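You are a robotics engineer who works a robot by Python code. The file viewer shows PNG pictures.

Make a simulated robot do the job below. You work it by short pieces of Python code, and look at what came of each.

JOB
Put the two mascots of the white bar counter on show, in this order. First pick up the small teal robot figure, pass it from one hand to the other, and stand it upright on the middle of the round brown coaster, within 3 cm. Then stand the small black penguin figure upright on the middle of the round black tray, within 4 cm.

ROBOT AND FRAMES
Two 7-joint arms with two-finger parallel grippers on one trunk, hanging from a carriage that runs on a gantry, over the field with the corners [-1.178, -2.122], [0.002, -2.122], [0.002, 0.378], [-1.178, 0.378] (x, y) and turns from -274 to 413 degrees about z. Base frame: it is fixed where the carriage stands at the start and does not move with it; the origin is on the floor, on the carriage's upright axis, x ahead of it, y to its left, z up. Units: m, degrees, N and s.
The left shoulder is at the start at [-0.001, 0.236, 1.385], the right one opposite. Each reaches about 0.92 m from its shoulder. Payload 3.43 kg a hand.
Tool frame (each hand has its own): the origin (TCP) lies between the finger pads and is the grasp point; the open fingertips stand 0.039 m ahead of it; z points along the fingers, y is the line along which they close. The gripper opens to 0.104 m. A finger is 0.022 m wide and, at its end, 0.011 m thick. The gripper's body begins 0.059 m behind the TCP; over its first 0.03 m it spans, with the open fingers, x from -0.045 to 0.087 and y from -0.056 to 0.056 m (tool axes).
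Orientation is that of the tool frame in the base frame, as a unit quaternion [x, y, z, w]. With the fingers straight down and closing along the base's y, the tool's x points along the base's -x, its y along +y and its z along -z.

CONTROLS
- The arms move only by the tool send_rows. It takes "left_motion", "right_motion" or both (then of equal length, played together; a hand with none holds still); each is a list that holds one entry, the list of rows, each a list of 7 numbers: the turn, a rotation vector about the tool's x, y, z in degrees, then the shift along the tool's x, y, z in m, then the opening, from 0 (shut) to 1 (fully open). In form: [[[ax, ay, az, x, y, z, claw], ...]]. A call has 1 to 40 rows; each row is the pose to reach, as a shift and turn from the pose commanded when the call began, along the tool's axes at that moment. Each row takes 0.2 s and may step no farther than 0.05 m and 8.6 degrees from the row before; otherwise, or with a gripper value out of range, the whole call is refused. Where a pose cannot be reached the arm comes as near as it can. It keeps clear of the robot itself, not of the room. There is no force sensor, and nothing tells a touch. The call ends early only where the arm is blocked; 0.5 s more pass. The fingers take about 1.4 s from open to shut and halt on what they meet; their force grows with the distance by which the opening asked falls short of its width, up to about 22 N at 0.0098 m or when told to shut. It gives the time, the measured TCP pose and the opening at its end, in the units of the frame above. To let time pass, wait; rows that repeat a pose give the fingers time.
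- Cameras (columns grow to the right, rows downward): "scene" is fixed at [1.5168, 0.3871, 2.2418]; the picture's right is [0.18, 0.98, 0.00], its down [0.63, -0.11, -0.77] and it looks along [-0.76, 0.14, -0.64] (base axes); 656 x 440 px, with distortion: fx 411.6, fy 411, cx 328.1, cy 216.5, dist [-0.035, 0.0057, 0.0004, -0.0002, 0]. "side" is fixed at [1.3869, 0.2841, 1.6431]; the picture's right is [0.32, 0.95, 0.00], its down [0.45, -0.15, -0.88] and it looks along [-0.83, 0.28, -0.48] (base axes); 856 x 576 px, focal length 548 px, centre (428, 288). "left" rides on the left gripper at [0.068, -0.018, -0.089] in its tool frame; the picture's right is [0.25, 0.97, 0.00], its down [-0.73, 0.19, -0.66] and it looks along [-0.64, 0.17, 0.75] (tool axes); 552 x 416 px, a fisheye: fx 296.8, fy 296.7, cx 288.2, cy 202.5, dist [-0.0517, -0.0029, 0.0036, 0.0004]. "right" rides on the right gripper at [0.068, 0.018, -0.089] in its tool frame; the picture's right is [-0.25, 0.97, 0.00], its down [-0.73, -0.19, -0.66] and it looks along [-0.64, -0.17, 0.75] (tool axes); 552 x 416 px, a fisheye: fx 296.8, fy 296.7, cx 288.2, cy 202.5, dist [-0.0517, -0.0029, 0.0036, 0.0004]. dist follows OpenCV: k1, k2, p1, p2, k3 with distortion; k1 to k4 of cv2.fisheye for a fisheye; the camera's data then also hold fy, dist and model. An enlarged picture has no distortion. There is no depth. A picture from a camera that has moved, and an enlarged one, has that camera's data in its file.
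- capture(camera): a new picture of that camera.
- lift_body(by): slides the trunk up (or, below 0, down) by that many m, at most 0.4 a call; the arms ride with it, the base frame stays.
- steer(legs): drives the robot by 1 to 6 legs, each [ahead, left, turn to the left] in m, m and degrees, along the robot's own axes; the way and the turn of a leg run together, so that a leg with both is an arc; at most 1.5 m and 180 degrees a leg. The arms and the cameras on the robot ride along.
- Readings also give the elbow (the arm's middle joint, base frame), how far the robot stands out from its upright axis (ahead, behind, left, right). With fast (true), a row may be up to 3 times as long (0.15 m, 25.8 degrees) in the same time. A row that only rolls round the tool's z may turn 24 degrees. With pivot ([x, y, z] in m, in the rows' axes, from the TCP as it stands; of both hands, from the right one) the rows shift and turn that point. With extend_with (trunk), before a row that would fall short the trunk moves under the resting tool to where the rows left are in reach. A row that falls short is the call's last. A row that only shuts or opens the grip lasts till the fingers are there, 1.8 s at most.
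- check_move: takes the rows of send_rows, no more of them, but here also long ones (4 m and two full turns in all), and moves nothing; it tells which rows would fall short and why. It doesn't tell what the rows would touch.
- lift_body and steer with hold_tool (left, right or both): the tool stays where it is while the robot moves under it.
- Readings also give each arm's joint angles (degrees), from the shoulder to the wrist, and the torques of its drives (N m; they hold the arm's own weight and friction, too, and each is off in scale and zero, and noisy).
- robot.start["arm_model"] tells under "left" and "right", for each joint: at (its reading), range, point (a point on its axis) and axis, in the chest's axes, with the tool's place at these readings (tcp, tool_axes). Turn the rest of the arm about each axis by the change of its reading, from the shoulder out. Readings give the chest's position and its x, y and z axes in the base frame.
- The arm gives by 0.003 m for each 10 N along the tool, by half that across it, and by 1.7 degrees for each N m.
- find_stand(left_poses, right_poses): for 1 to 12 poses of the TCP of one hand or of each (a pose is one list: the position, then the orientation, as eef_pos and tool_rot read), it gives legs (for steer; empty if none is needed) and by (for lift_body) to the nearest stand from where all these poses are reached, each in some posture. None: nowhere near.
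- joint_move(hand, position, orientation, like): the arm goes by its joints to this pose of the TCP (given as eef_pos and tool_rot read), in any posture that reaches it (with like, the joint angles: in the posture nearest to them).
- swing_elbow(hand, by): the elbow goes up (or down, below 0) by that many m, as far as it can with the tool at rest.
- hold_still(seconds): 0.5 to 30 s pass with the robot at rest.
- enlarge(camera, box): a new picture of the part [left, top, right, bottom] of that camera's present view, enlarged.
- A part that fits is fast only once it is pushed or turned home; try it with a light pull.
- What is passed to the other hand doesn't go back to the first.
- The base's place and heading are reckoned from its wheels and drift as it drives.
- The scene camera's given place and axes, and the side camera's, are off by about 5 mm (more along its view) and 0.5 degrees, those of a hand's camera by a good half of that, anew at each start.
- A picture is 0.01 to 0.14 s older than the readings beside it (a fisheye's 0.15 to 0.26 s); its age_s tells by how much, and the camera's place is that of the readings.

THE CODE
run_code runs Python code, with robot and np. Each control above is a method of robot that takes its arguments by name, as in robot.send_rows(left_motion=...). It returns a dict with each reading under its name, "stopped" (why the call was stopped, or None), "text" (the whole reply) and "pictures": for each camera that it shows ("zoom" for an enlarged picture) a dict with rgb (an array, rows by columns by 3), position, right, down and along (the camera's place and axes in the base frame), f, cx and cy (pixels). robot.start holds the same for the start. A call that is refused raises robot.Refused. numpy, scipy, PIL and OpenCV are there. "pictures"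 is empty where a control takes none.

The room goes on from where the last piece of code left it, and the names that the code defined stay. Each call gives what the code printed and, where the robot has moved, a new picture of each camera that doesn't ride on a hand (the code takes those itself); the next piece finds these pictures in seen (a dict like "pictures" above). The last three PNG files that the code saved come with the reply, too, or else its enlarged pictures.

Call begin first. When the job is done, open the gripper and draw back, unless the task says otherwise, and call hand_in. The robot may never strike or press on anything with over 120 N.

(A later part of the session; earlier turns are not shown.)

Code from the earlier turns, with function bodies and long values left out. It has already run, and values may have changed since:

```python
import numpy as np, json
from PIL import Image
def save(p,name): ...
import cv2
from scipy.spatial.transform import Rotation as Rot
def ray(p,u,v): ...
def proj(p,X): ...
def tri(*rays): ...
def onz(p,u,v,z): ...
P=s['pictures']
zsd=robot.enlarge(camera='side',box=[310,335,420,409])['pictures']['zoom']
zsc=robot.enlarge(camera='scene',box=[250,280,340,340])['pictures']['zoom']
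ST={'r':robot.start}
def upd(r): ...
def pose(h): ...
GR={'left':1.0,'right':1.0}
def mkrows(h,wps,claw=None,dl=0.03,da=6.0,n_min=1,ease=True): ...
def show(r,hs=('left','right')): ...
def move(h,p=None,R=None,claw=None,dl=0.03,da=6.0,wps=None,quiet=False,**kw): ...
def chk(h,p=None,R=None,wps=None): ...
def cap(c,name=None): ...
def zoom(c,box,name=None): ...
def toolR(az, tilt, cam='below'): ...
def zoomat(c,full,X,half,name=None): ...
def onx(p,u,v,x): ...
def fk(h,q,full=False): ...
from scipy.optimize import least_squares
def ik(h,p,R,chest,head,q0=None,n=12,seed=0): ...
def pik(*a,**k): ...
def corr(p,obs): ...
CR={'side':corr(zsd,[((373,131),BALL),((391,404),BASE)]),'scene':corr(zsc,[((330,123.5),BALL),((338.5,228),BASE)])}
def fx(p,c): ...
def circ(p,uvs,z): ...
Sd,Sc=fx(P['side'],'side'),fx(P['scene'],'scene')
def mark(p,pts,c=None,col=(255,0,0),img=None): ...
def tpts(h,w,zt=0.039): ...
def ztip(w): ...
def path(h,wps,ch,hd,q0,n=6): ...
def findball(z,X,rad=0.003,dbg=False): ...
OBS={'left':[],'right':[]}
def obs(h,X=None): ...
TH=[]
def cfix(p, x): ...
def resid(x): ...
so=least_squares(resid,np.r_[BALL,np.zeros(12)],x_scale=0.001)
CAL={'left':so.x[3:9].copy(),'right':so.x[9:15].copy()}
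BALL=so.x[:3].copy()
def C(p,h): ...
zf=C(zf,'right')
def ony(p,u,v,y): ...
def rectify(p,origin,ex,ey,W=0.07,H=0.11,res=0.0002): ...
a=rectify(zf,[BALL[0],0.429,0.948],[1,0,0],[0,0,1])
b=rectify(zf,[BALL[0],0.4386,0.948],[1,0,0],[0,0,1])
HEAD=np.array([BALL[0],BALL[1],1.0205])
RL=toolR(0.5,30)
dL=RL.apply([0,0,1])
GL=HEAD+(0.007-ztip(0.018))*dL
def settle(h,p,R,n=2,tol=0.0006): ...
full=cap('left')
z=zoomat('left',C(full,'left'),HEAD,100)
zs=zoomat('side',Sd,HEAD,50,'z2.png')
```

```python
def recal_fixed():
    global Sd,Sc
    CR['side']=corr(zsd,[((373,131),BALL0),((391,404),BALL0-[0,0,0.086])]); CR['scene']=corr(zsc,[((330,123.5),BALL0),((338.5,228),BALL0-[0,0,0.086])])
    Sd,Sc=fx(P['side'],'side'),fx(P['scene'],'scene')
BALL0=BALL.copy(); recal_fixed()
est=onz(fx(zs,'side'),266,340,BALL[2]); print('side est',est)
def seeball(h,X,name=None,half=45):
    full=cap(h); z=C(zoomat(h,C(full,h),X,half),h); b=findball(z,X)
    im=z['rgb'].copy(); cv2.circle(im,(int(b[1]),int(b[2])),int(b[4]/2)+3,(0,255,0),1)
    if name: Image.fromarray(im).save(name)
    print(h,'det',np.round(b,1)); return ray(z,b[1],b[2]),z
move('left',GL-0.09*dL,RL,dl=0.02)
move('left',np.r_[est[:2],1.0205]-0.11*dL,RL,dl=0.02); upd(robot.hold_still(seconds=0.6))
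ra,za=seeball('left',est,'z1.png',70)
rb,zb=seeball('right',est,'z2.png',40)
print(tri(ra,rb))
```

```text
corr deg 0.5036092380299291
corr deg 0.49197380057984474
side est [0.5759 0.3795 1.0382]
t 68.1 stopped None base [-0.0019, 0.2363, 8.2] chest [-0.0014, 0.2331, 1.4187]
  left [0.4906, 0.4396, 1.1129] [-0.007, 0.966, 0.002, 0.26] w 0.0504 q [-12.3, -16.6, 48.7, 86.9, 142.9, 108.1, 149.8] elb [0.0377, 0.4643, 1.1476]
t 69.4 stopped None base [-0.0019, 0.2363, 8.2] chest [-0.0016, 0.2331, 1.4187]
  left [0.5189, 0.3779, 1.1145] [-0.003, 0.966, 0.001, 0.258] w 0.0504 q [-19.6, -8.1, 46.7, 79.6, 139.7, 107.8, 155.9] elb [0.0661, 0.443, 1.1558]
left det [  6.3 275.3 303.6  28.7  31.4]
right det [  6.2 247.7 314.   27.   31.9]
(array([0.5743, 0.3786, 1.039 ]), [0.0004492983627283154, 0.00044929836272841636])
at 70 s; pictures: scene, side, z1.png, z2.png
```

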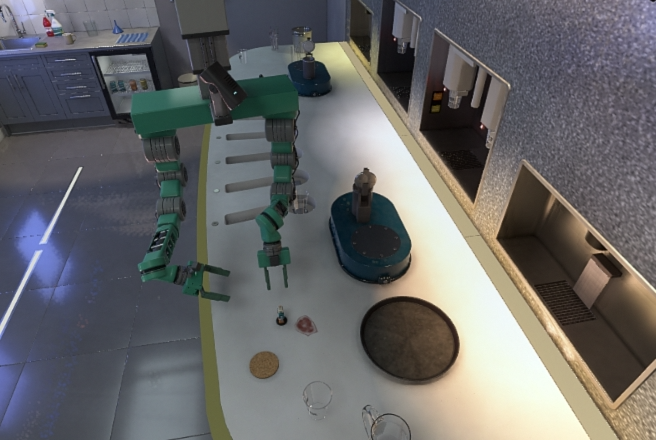

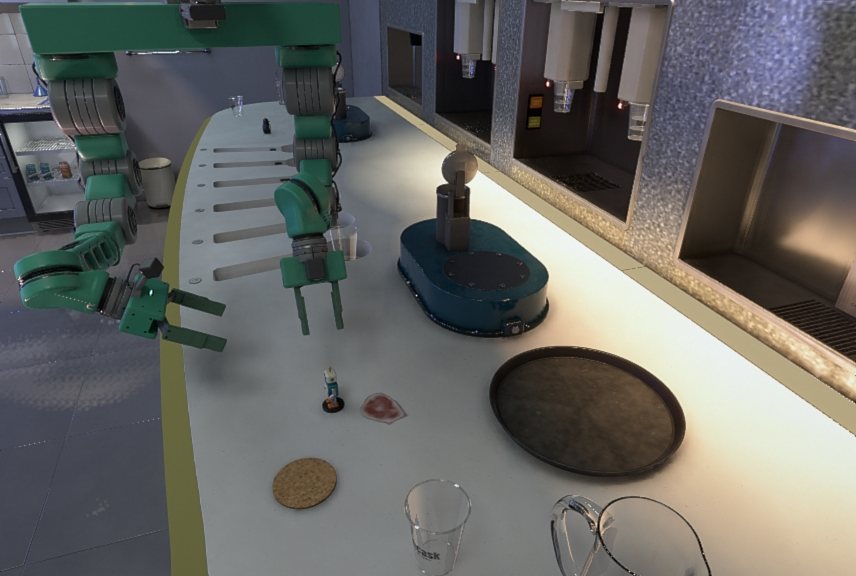

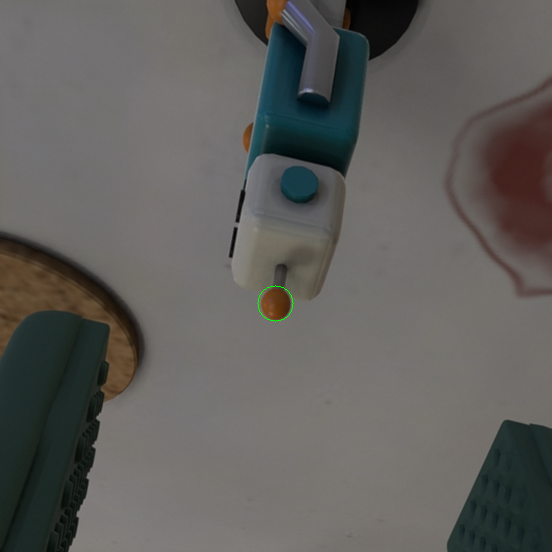

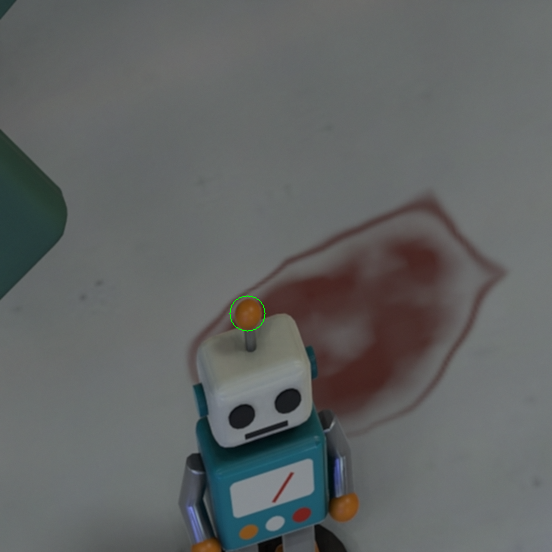

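```python
BALL=np.array([0.5745,0.3786,1.0385])
e1,e2=onz(zb,242,416,1.0212),onz(zb,288,400,1.0212); print('eyes',e1,e2,np.degrees(np.arctan2(*(e2-e1)[[1,0]])))
h1,h2=onz(zb,205,552,0.983),onz(zb,344,507,0.983); print('hands',h1,h2,np.degrees(np.arctan2(*(h2-h1)[[1,0]])))
print('ear',onz(za,299,185,1.0205))
HEAD=np.array([BALL[0],BALL[1],1.0205]); GL=HEAD+(0.007-ztip(0.018))*dL
move('left',GL-0.04*dL,RL,dl=0.012); settle('left',GL-0.04*dL,RL)
ra,za=seeball('left',BALL,'z1.png',90); rb,zb=seeball('right',BALL,'z2.png',50); print(tri(ra,rb))
```

```text
eyes [0.5703 0.3706 1.0212] [0.5809 0.3715 1.0212] 4.78539772643271
hands [0.5576 0.3699 0.983 ] [0.5932 0.3724 0.983 ] 4.061430671170194
ear [0.563  0.3778 1.0205]
t 71.4 stopped None base [-0.0019, 0.2363, 8.2] chest [-0.0014, 0.2331, 1.4187]
  left [0.546, 0.3799, 1.0677] [-0.009, 0.966, 0.002, 0.257] w 0.0504 q [-18.9, -3.2, 40.5, 74.0, 144.0, 98.4, 160.8] elb [0.0796, 0.4469, 1.1544]
err mm [ 0.9459 -1.2544  1.048 ] deg [ 0.051   0.0931 -0.2489]
left det [  4.1 279.6 296.6  28.9  30.7]
Traceback (most recent call last):
  File "code21", line 8, in <module>
    ra,za=seeball('left',BALL,'z1.png',90); rb,zb=seeball('right',BALL,'z2.png',50); print(tri(ra,rb))
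                                                  ~~~~~~~^^^^^^^^^^^^^^^^^^^^^^^^^^
  File "code20", line 9, in seeball
    full=cap(h); z=C(zoomat(h,C(full,h),X,half),h); b=findball(z,X)
                     ~~~~~~^^^^^^^^^^^^^^^^^^^^
  File "code6", line 3, in zoomat
    u,v=proj(full,X); return zoom(c,[u-half,v-half,u+half,v+half],name)
                             ~~~~^^^^^^^^^^^^^^^^^^^^^^^^^^^^^^^^^^^^^^
  File "code5", line 42, in zoom
    p=robot.enlarge(camera=c,box=[int(round(b)) for b in box])['pictures']['zoom']
      ~~~~~~~~~~~~~^^^^^^^^^^^^^^^^^^^^^^^^^^^^^^^^^^^^^^^^^^^
Refused: -6 is not a number from 0 to 416
at 74 s; pictures: scene, side, z1.png
```

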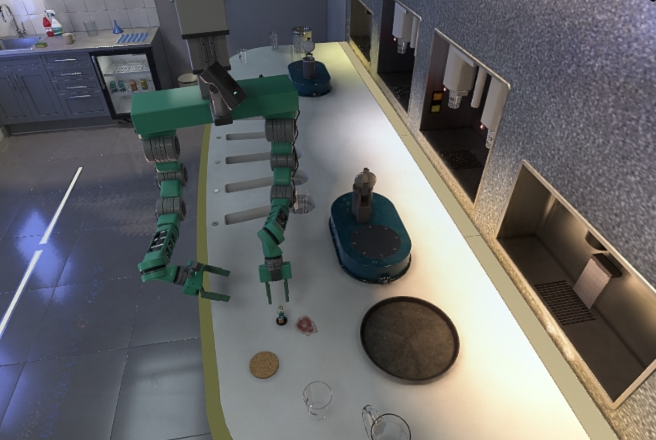

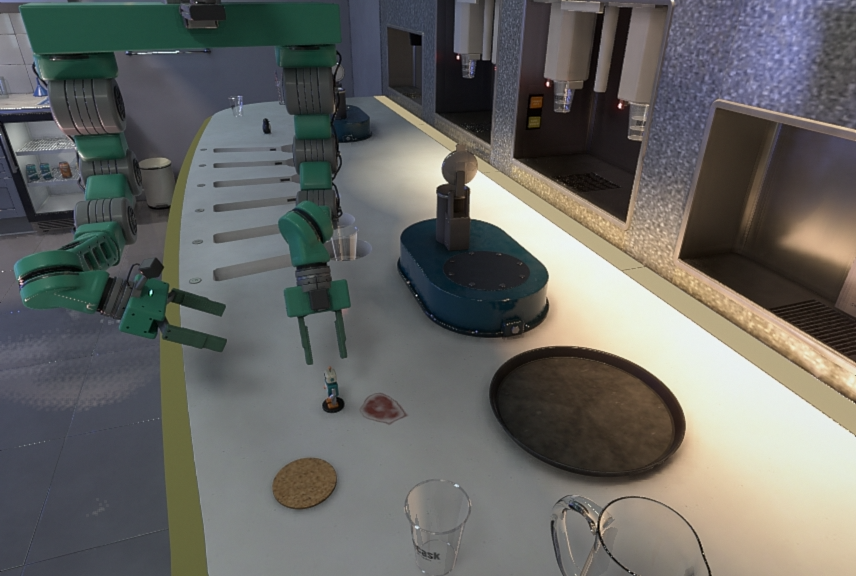

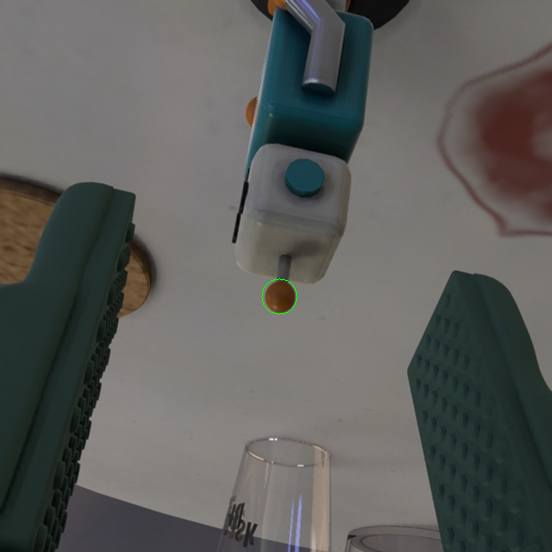

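```python
def zoomat(c,full,X,half,name=None):
    u,v=proj(full,X); H,W=full['rgb'].shape[:2]
    u=min(max(u,half),W-half); v=min(max(v,half),H-half)
    return zoom(c,[u-half,v-half,u+half,v+half],name)
RL=toolR(3.5,30); dL=RL.apply([0,0,1]); GL=HEAD+(0.007-ztip(0.018))*dL
move('left',GL,RL,dl=0.008); settle('left',GL,RL,n=1,tol=0.001)
ra,za=seeball('left',BALL,'z1.png',110); rb,zb=seeball('right',BALL-[0,0,0.0],'z2.png',44)
print(np.linalg.norm(np.cross(BALL-ra[0],ra[1])))
zs=zoomat('side',Sd,HEAD,40,'z3.png')
```

```text
t 75.5 stopped None base [-0.0019, 0.2363, 8.2] chest [-0.0014, 0.233, 1.4187]
  left [0.5642, 0.3793, 1.035] [-0.031, 0.966, 0.009, 0.257] w 0.0504 q [-19.2, 1.1, 36.1, 69.0, 145.0, 92.4, 166.9] elb [0.0923, 0.444, 1.1509]
err mm [ 0.3318 -0.5026 -1.411 ] deg [-0.044  -0.3809 -0.1938]
left det [  9.4 281.9 258.1  29.4  31.3]
right det [  4.8 252.3 317.1  23.4  28.4]
0.0016776265906121397
at 77 s; pictures: scene, side, z1.png, z2.png, z3.png
```

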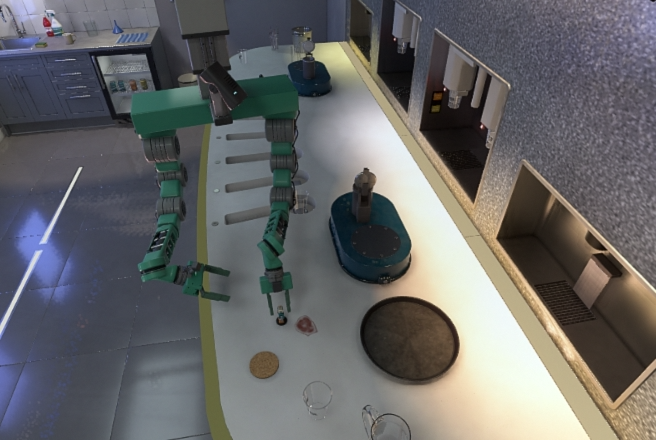

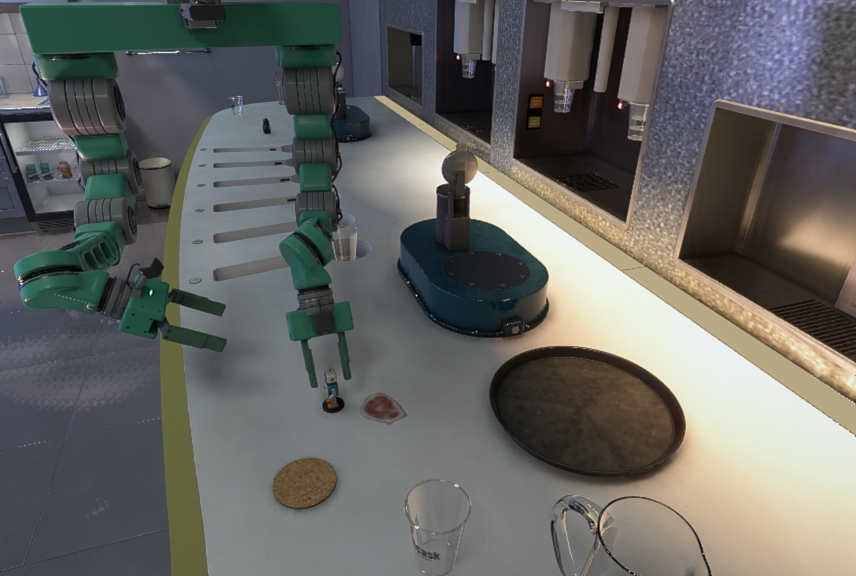

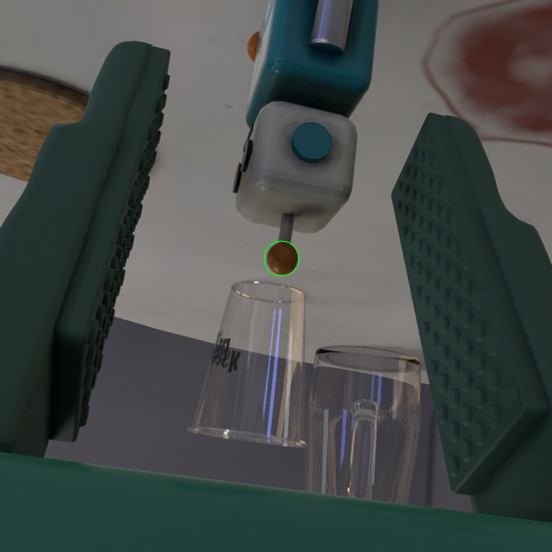

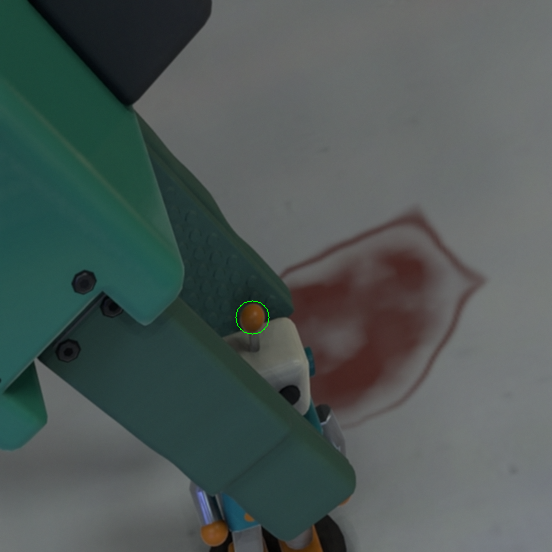

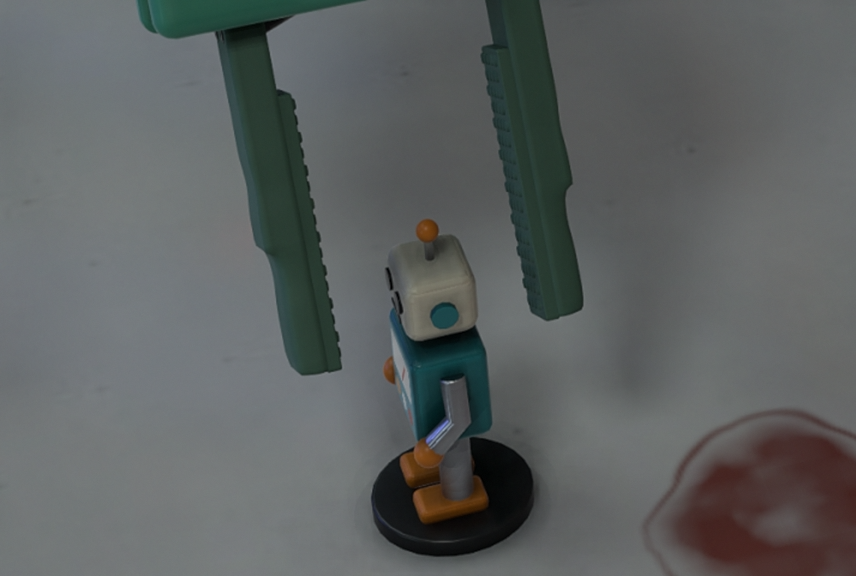

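```python
def grip(h,cs):
    r=upd(robot.send_rows(**{h+'_motion':[[[0,0,0,0,0,0,float(c)] for c in cs]]})); GR[h]=float(cs[-1])
    r=upd(robot.hold_still(seconds=0.6)); show(r,(h,)); return r
move('left',pose('left')[0]+[0,0,0.0015],None)
grip('left',[0.4,0.32,0.26,0.22,0.18,0.14,0.1,0.06,0.06])
ra,za=seeball('left',BALL,'z1.png',110); rb,zb=seeball('right',BALL,'z2.png',44)
zs=zoomat('side',Sd,HEAD,40,'z3.png')
```

```text
t 77.5 stopped None base [-0.0019, 0.2363, 8.2] chest [-0.0014, 0.233, 1.4187]
  left [0.5666, 0.3762, 1.0352] [-0.028, 0.965, 0.006, 0.262] w 0.0504 q [-19.3, 1.3, 35.8, 69.0, 145.6, 91.5, 166.9] elb [0.0933, 0.4418, 1.1542]
t 80.8 stopped None base [-0.0019, 0.2363, 8.2] chest [-0.0014, 0.2331, 1.4187]
  left [0.5666, 0.3762, 1.0351] [-0.027, 0.965, 0.007, 0.261] w 0.019 q [-19.3, 1.3, 35.8, 69.0, 145.6, 91.5, 167.0] elb [0.0933, 0.4418, 1.1542]
left det [ 10.8 271.5 261.   28.6  31.1]
right det [  3.1 255.7 321.1  19.9  26.2]
at 81 s; pictures: scene, side, z1.png, z2.png, z3.png
```

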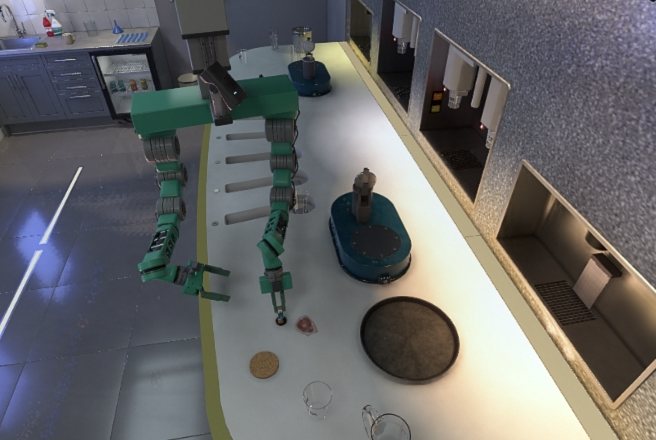

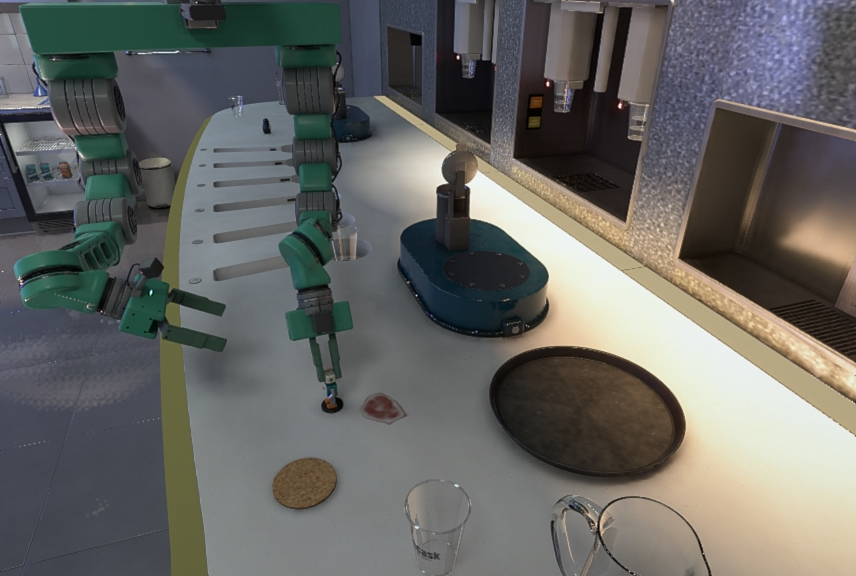

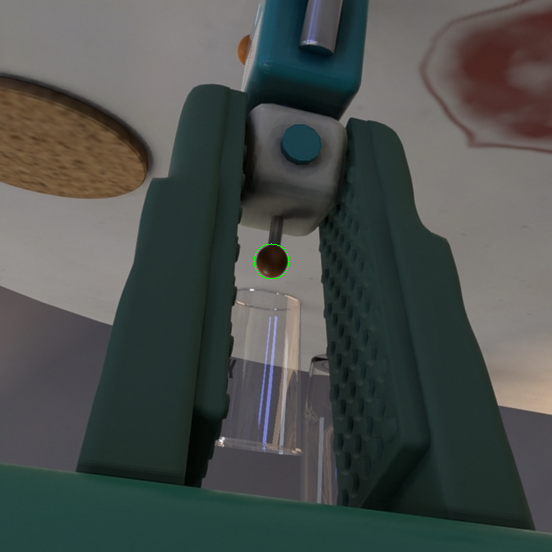

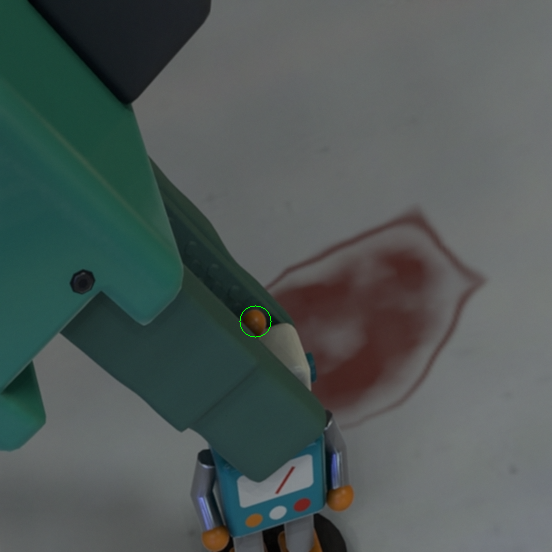

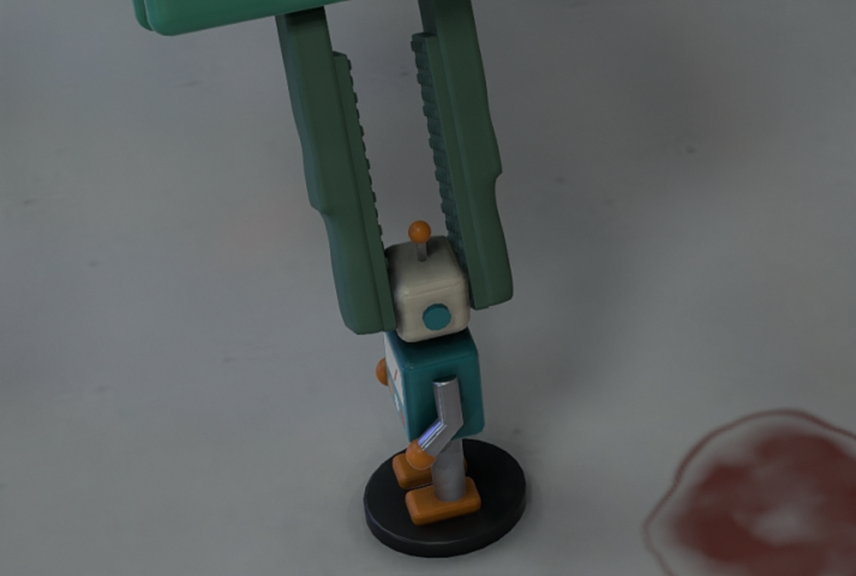

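```python
pL0,RL0=pose('left')
move('left',pL0+[0,0,0.03],None,dl=0.006)
r=move('left',pL0+[0,0,0.09],None,dl=0.015)
RLh=toolR(-90,30)
chk('left',[0.54,0.385,1.125],RLh)
r=move('left',[0.54,0.385,1.125],RLh,da=4.0)
upd(robot.hold_still(seconds=0.8))
pL,RLm=pose('left')
def carry(X): return pL+RLm.apply(RL0.inv().apply(np.array(X)-pL0))
Bh=carry(BALL+[0,-0.002,0]); print(Bh)
ra,za=seeball('left',Bh,'z1.png',110)
full=cap('right'); zb=C(zoomat('right',C(full,'right'),Bh-[0,0,0.045],60,'z2.png'),'right')
zs=zoomat('side',Sd,Bh-[0,0,0.04],50,'z3.png')
```

```text
t 82.4 stopped None base [-0.0019, 0.2363, 8.2] chest [-0.0014, 0.2331, 1.4187]
  left [0.5662, 0.3775, 1.0645] [-0.028, 0.965, 0.006, 0.261] w 0.019 q [-19.2, 1.7, 38.2, 70.1, 143.7, 96.4, 164.4] elb [0.1002, 0.4422, 1.1592]
t 83.7 stopped None base [-0.0019, 0.2363, 8.2] chest [-0.0014, 0.2331, 1.4187]
  left [0.5666, 0.3739, 1.1269] [-0.027, 0.965, 0.006, 0.261] w 0.019 q [-19.6, 3.4, 42.8, 71.0, 139.1, 106.2, 159.3] elb [0.1103, 0.4388, 1.1721]
every row is in reach
t 88.9 stopped None base [-0.0019, 0.2363, 8.2] chest [-0.0014, 0.2338, 1.4123]
  left [0.5411, 0.3875, 1.1244] [0.681, 0.685, -0.182, 0.183] w 0.019 q [-5.6, 18.2, 43.3, 48.9, 158.3, 139.4, 45.1] elb [0.1726, 0.4768, 1.2136]
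[0.5412 0.3794 1.1277]
left det [  2.8 276.1 268.5  25.3  31.7]
at 90 s; pictures: scene, side, z1.png, z2.png, z3.png
```

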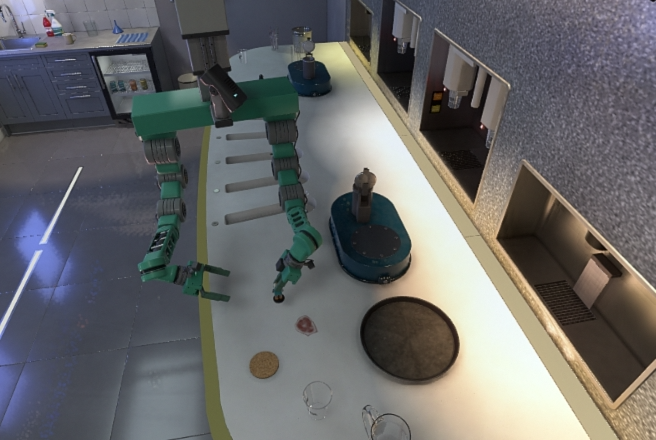

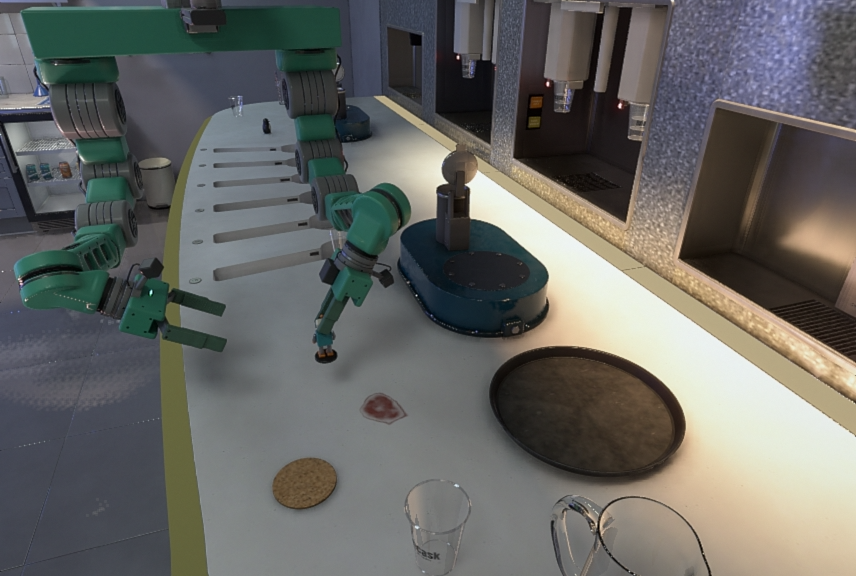

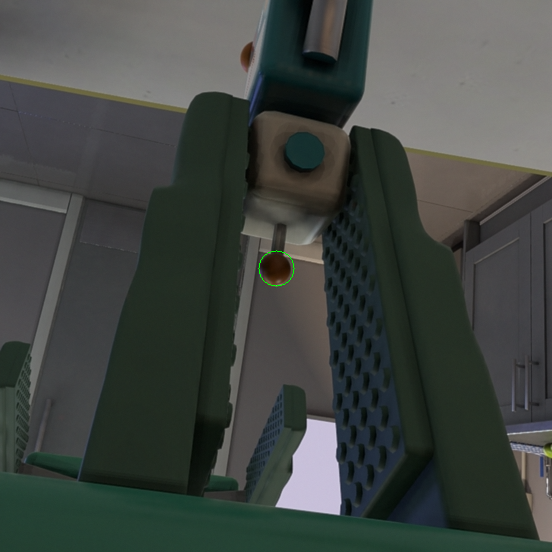

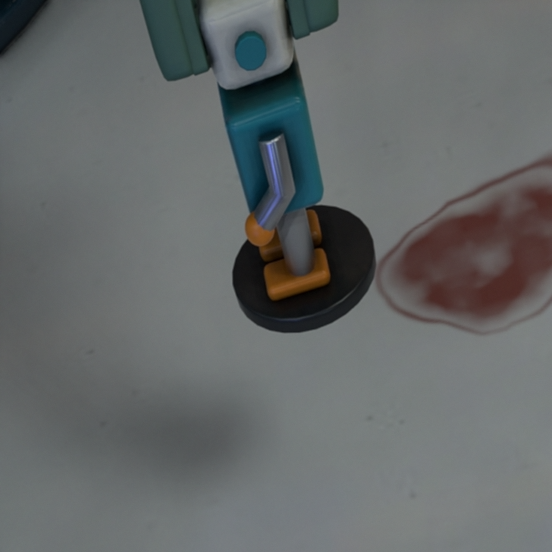

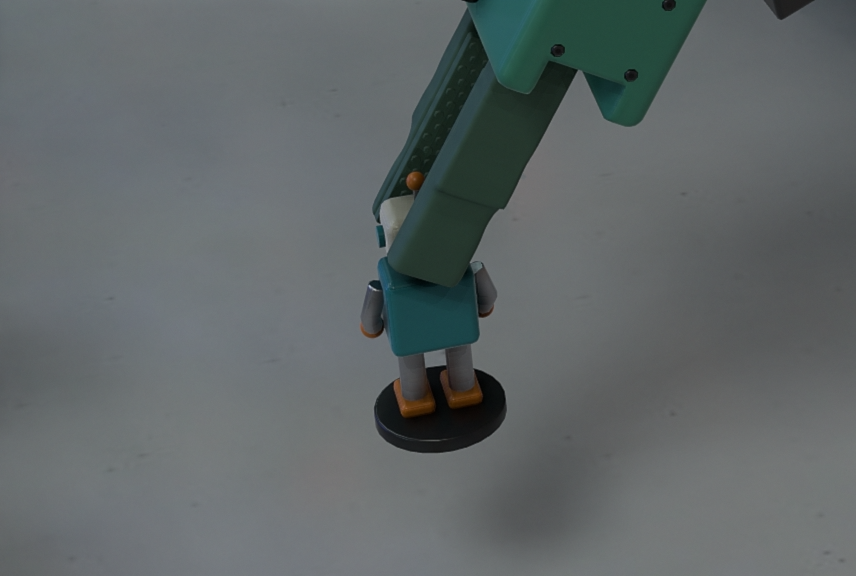

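```python
zs_=fx(zs,'side')
b=tri(ra,ray(zs_,415,181)); print('ball',b)
c=tri(ray(zb,304.5,262),ray(zs_,440.5,403)); print('base',c)
print('ear',tri(ray(zb,250,51),ray(zs_,378,237)))
print('hand',tri(ray(zb,260,230),ray(zs_,371,327)))
print('side plane',onx(zs_,415,181,0.541),onx(zs_,440.5,403,0.541))
TOR=np.array([0.5412,0.3794,1.1277-0.0445])
RR=toolR(90,60,'above'); dR=RR.apply([0,0,1])
GRp=TOR+(0.010-ztip(0.02))*dR; print(GRp)
chk('right',GRp-0.045*dR,RR)
move('right',GRp-0.08*dR,RR,claw=0.46,dl=0.02)
move('right',GRp-0.04*dR,RR,dl=0.01); upd(robot.hold_still(seconds=0.7)); print(pose('right')[0]-(GRp-0.04*dR)); show(ST['r'])
full=cap('right'); zb=C(zoomat('right',C(full,'right'),TOR,100),'right')
Image.fromarray(mark(zb,[TOR,TOR+[0,0,0.0445],TOR-[0,0,0.042],TOR+[0,-0.0128,0.0265]]+tpts('right',0.048,ztip(0.048)))).save('z2.png')
zs=zoomat('side',Sd,TOR+[0,-0.02,0.03],75,'z3.png')
```

```text
ball (array([0.541 , 0.3786, 1.1272]), [0.00031786864651419956, 0.00031786864651439303])
base (array([0.5412, 0.3792, 1.0435]), [1.0543065962557718e-05, 1.054306596256621e-05])
ear (array([0.5402, 0.3657, 1.1099]), [0.0006765707071691326, 0.0006765707071688064])
hand (array([0.5325, 0.361 , 1.0716]), [0.000279465386857233, 0.0002794653868573705])
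side plane [0.541  0.3784 1.1275] [0.541  0.3792 1.0434]
[0.5412 0.3676 1.09  ]
every row is in reach
t 91.5 stopped None base [-0.0019, 0.2363, 8.2] chest [-0.0013, 0.2337, 1.4123]
  right [0.5435, 0.2974, 1.1304] [0.612, 0.614, 0.352, -0.353] w 0.0472 q [-4.1, -3.5, 61.6, 44.0, 90.2, -103.5, 138.9] elb [0.1724, 0.0318, 1.1995]
t 93.0 stopped None base [-0.0019, 0.2363, 8.2] chest [-0.0013, 0.2337, 1.4124]
  right [0.5426, 0.3341, 1.1099] [0.611, 0.613, 0.354, -0.353] w 0.0472 q [-7.9, -1.0, 58.1, 42.1, 87.0, -97.1, 135.5] elb [0.1776, 0.0469, 1.1954]
[ 0.001   0.0008 -0.0006]
t 93.7 stopped None base [-0.0019, 0.2363, 8.2] chest [-0.0013, 0.2338, 1.4123]
  left [0.5412, 0.3873, 1.1243] [0.68, 0.686, -0.182, 0.183] w 0.019 q [-5.6, 18.2, 43.3, 48.9, 158.3, 139.3, 45.2] elb [0.1726, 0.4768, 1.2136]
  right [0.5422, 0.3337, 1.1094] [0.61, 0.613, 0.355, -0.355] w 0.0472 q [-7.8, -1.1, 58.0, 42.2, 87.2, -97.0, 135.3] elb [0.1768, 0.0431, 1.1933]
at 94 s; pictures: scene, side, z2.png, z3.png
```

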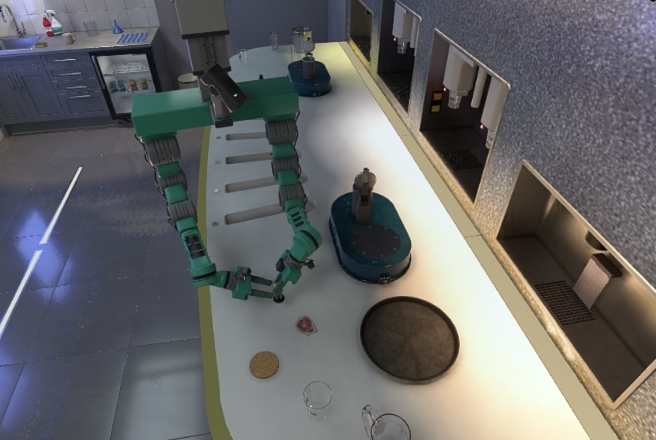

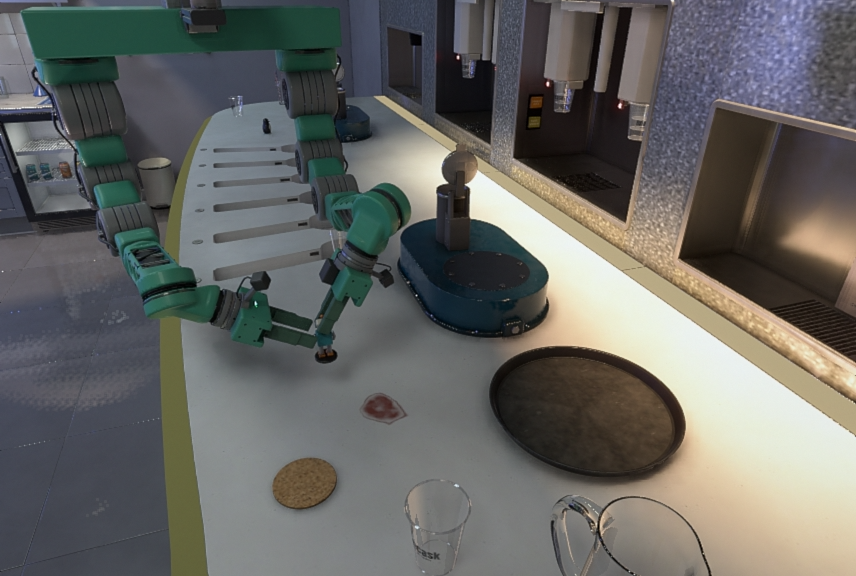

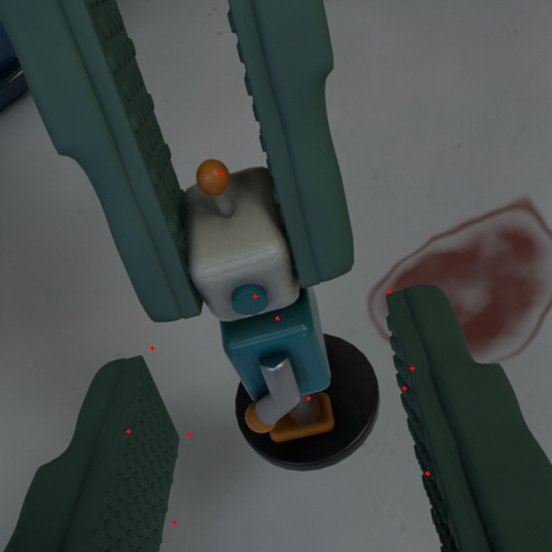

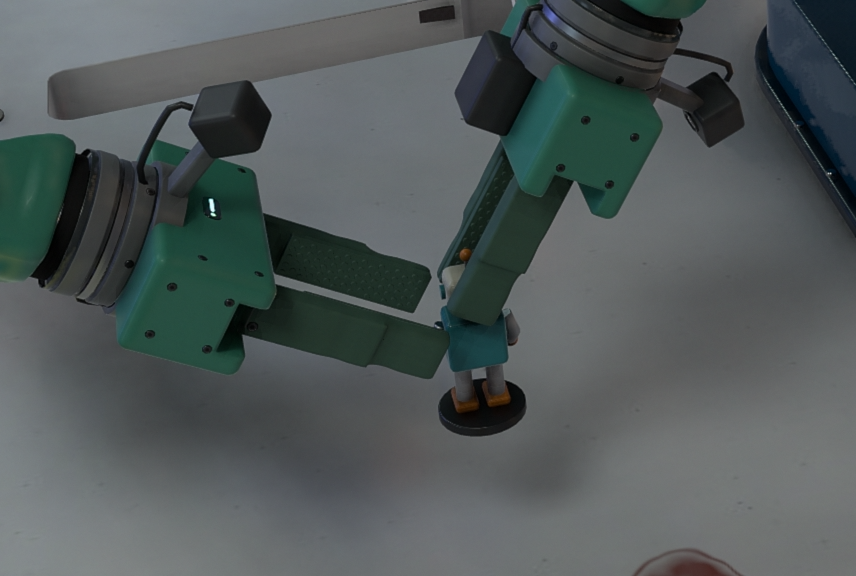

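```python
GRp=np.array([0.541,0.3672,1.0898])
move('right',GRp-0.018*dR,RR,dl=0.006); upd(robot.hold_still(seconds=0.6)); print(pose('right')[0]-(GRp-0.018*dR))
move('right',GRp,RR,dl=0.005); upd(robot.hold_still(seconds=0.7)); print(pose('right')[0]-GRp); show(ST['r'])
def gap():
    pL,RLm=pose('left'); pR,RRm=pose('right'); d=RLm.apply([0,0,1])
    tipL=(pL+d*ztip(ST['r']['left_width']))@d
    up=[(pR+RRm.apply([0.011,0,z]))@d for z in (0,0.025)]
    print('gap mm',(np.array(up)-tipL)*1000,'lateral mm',1000*RLm.inv().apply(pR+RRm.apply([0,0,0.014])-pL)[1])
gap()
full=cap('right'); zb=C(zoomat('right',C(full,'right'),TOR,110,'z2.png'),'right')
zs=zoomat('side',Sd,TOR+[0,-0.01,0.01],45,'z3.png')
full=cap('left'); za=C(zoomat('left',C(full,'left'),TOR,110,'z1.png'),'left')
```

```text
t 94.9 stopped None base [-0.0019, 0.2363, 8.2] chest [-0.0013, 0.2338, 1.4123]
  right [0.5389, 0.3504, 1.0967] [0.615, 0.612, 0.353, -0.351] w 0.0472 q [-9.9, -0.2, 56.6, 41.5, 84.8, -93.6, 134.3] elb [0.1771, 0.0484, 1.1921]
[-0.0022 -0.0014 -0.002 ]
t 96.7 stopped None base [-0.0019, 0.2363, 8.2] chest [-0.0014, 0.2339, 1.4123]
  right [0.5417, 0.3693, 1.0924] [0.611, 0.612, 0.353, -0.358] w 0.0472 q [-11.3, 2.8, 54.2, 39.2, 84.7, -91.5, 132.8] elb [0.1876, 0.0554, 1.1919]
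[0.0008 0.0016 0.0026]
t 97.4 stopped None base [-0.0019, 0.2363, 8.2] chest [-0.0014, 0.2338, 1.4123]
  left [0.5412, 0.3873, 1.1243] [0.68, 0.686, -0.181, 0.185] w 0.019 q [-5.6, 18.2, 43.3, 48.9, 158.3, 139.3, 45.2] elb [0.1726, 0.4768, 1.2136]
  right [0.5418, 0.3688, 1.0924] [0.611, 0.612, 0.353, -0.358] w 0.0472 q [-11.3, 2.7, 54.3, 39.2, 84.6, -91.5, 132.8] elb [0.1876, 0.0554, 1.1919]
gap mm [2.4035 2.2532] lateral mm 0.31639379652996646
at 97 s; pictures: scene, side, z2.png, z3.png, z1.png
```

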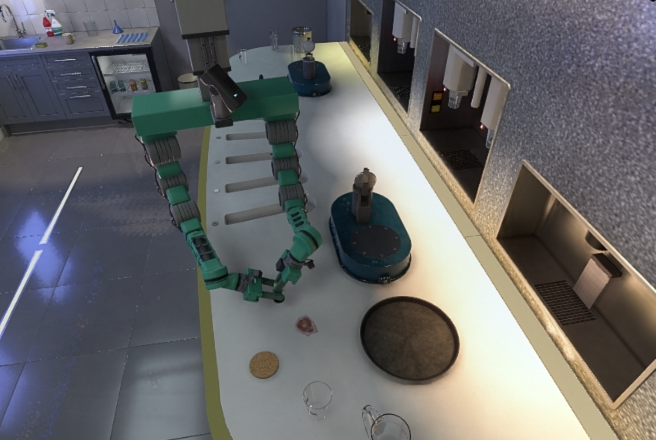

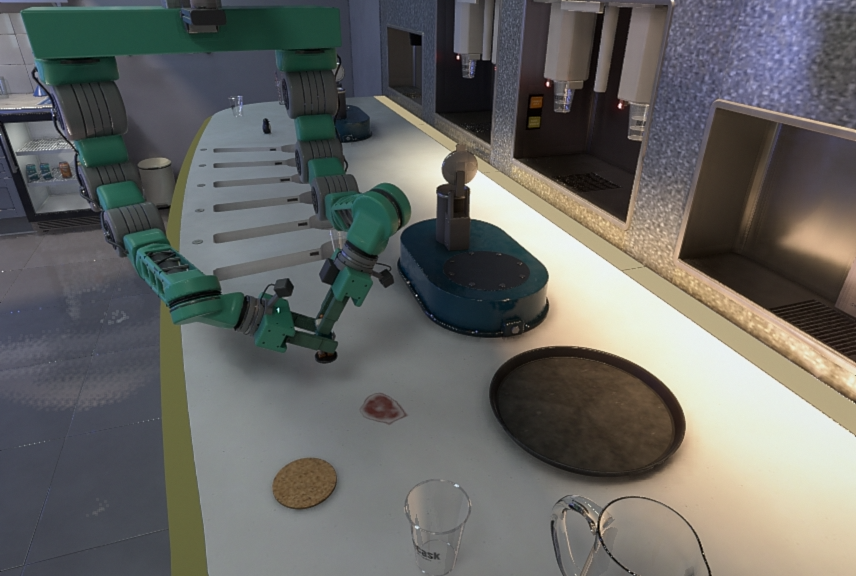

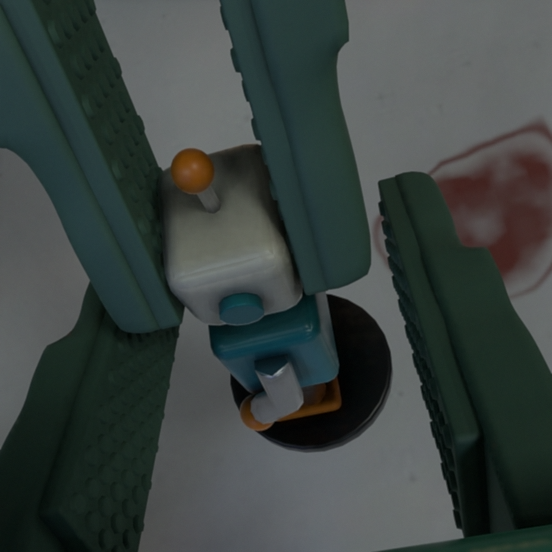

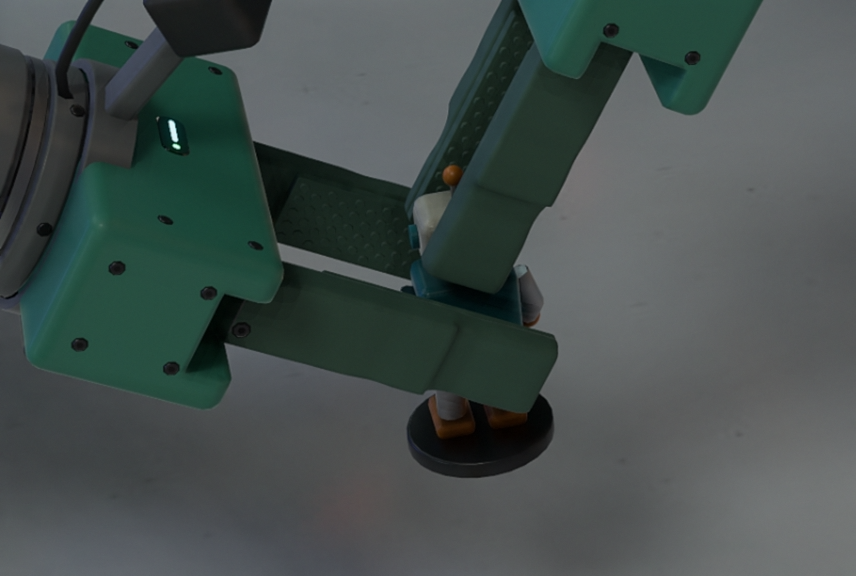

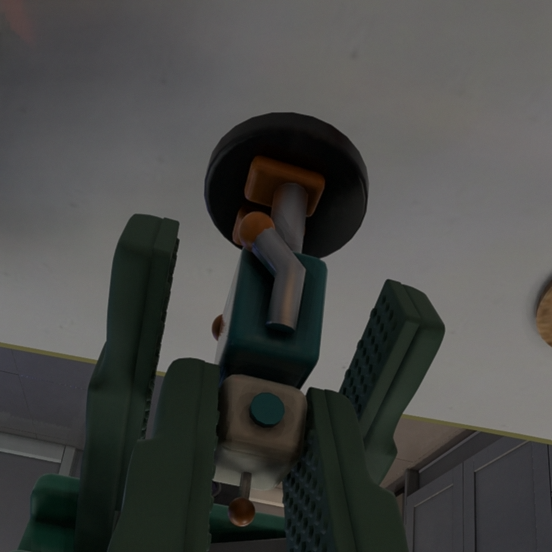

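```python
def nudge(h,d,n=3):
    p,R=pose(h); sh=R.inv().apply(d)
    upd(robot.send_rows(**{h+'_motion':[[[0,0,0]+[float(x) for x in sh*(i+1)/n]+[GR[h]] for i in range(n)]]}))
    upd(robot.hold_still(seconds=0.6)); print(h,'moved mm',(pose(h)[0]-p)*1000,'now',pose(h)[0])
nudge('right',[0,0,-0.003]); gap()
```

```text
right moved mm [ 0.9 -0.6 -5. ] now [0.5427 0.3682 1.0874]
gap mm [7.0414 6.9256] lateral mm 1.2762258054011988
at 99 s; pictures: scene, side
```

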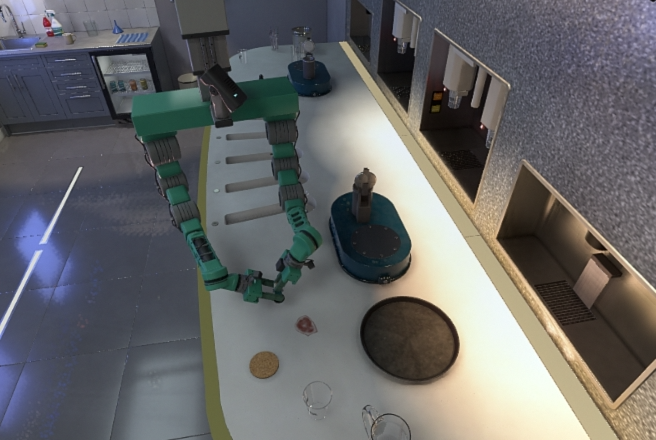

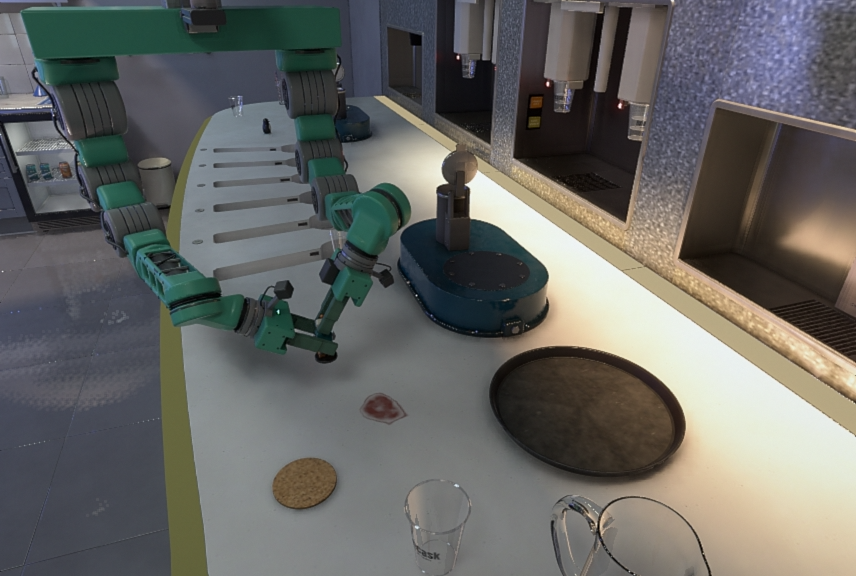

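```python
nudge('right',[-0.0012,0,0.0006]); gap()
grip('right',[0.38,0.32,0.27,0.24]); gap()
full=cap('right'); zb=C(zoomat('right',C(full,'right'),TOR,110,'z2.png'),'right')
full=cap('left'); za=C(zoomat('left',C(full,'left'),TOR,110,'z1.png'),'left')
zs=zoomat('side',Sd,TOR+[0,-0.01,0.01],45,'z3.png')
```

```text
right moved mm [-1.2 -0.1  1.1] now [0.5415 0.3681 1.0885]
gap mm [6.1303 6.0145] lateral mm 0.07744997915646328
t 102.5 stopped None base [-0.0019, 0.2363, 8.2] chest [-0.0014, 0.2338, 1.4123]
  right [0.5414, 0.3681, 1.0884] [0.612, 0.611, 0.353, -0.358] w 0.025 q [-11.3, 2.7, 54.1, 39.2, 84.6, -91.3, 132.5] elb [0.1873, 0.0505, 1.1956]
gap mm [6.2164 6.1006] lateral mm -0.022736392969538433
at 103 s; pictures: scene, side, z2.png, z1.png, z3.png
```

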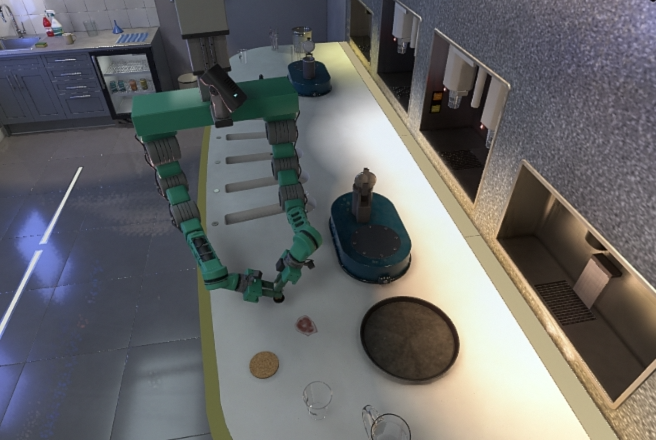

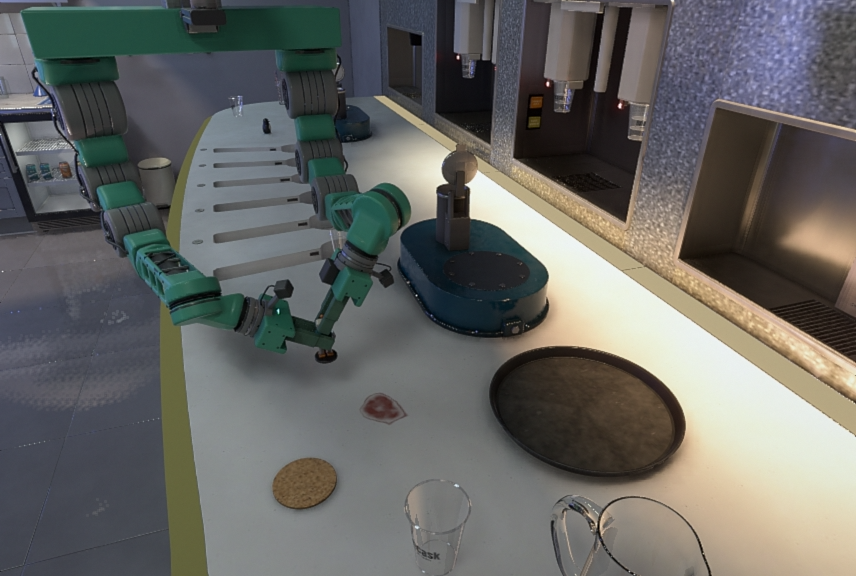

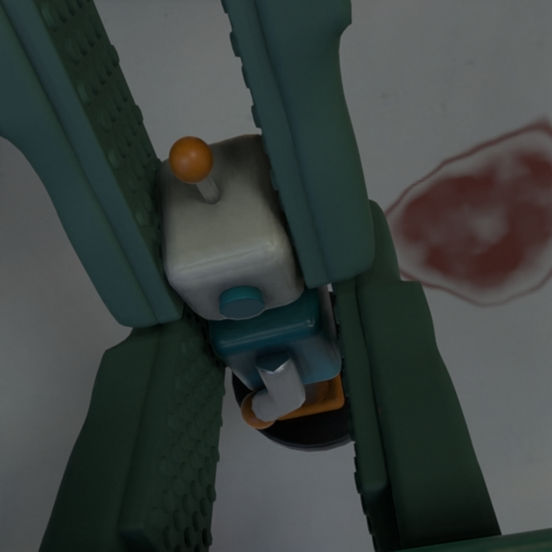

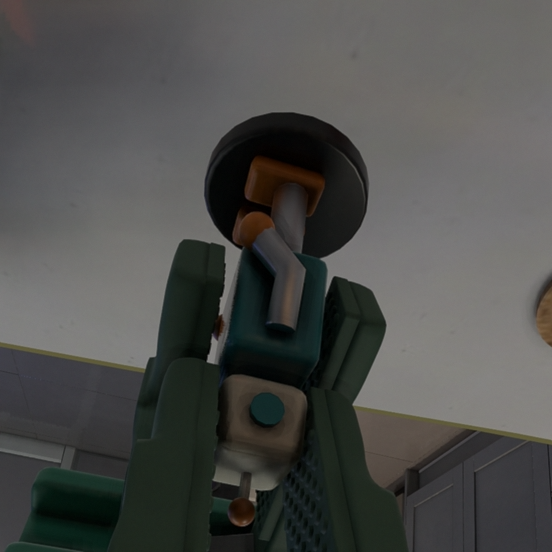

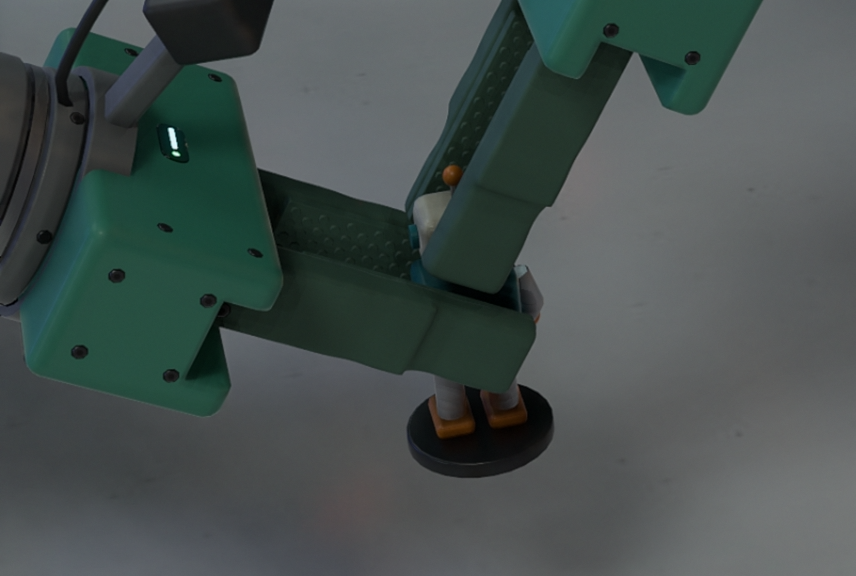

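```python
grip('right',[0.2,0.16,0.12,0.08,0.06,0.06]); gap(); show(ST['r'])
full=cap('right'); zb=C(zoomat('right',C(full,'right'),TOR,110,'z2.png'),'right')
full=cap('left'); za=C(zoomat('left',C(full,'left'),TOR,110,'z1.png'),'left')
```

```text
t 104.9 stopped None base [-0.0019, 0.2363, 8.2] chest [-0.0014, 0.2338, 1.4123]
  right [0.5413, 0.3682, 1.0882] [0.611, 0.611, 0.354, -0.357] w 0.02 q [-11.3, 2.6, 54.1, 39.2, 84.6, -91.3, 132.4] elb [0.1873, 0.0505, 1.1956]
gap mm [6.2891 6.156 ] lateral mm -0.0969402428961028
t 104.9 stopped None base [-0.0019, 0.2363, 8.2] chest [-0.0014, 0.2338, 1.4123]
  left [0.5412, 0.3872, 1.1243] [0.68, 0.686, -0.181, 0.184] w 0.019 q [-5.6, 18.2, 43.3, 48.9, 158.3, 139.4, 45.2] elb [0.1767, 0.476, 1.2139]
  right [0.5413, 0.3682, 1.0882] [0.611, 0.611, 0.354, -0.357] w 0.02 q [-11.3, 2.6, 54.1, 39.2, 84.6, -91.3, 132.4] elb [0.1873, 0.0505, 1.1956]
at 105 s; pictures: scene, side, z2.png, z1.png
```

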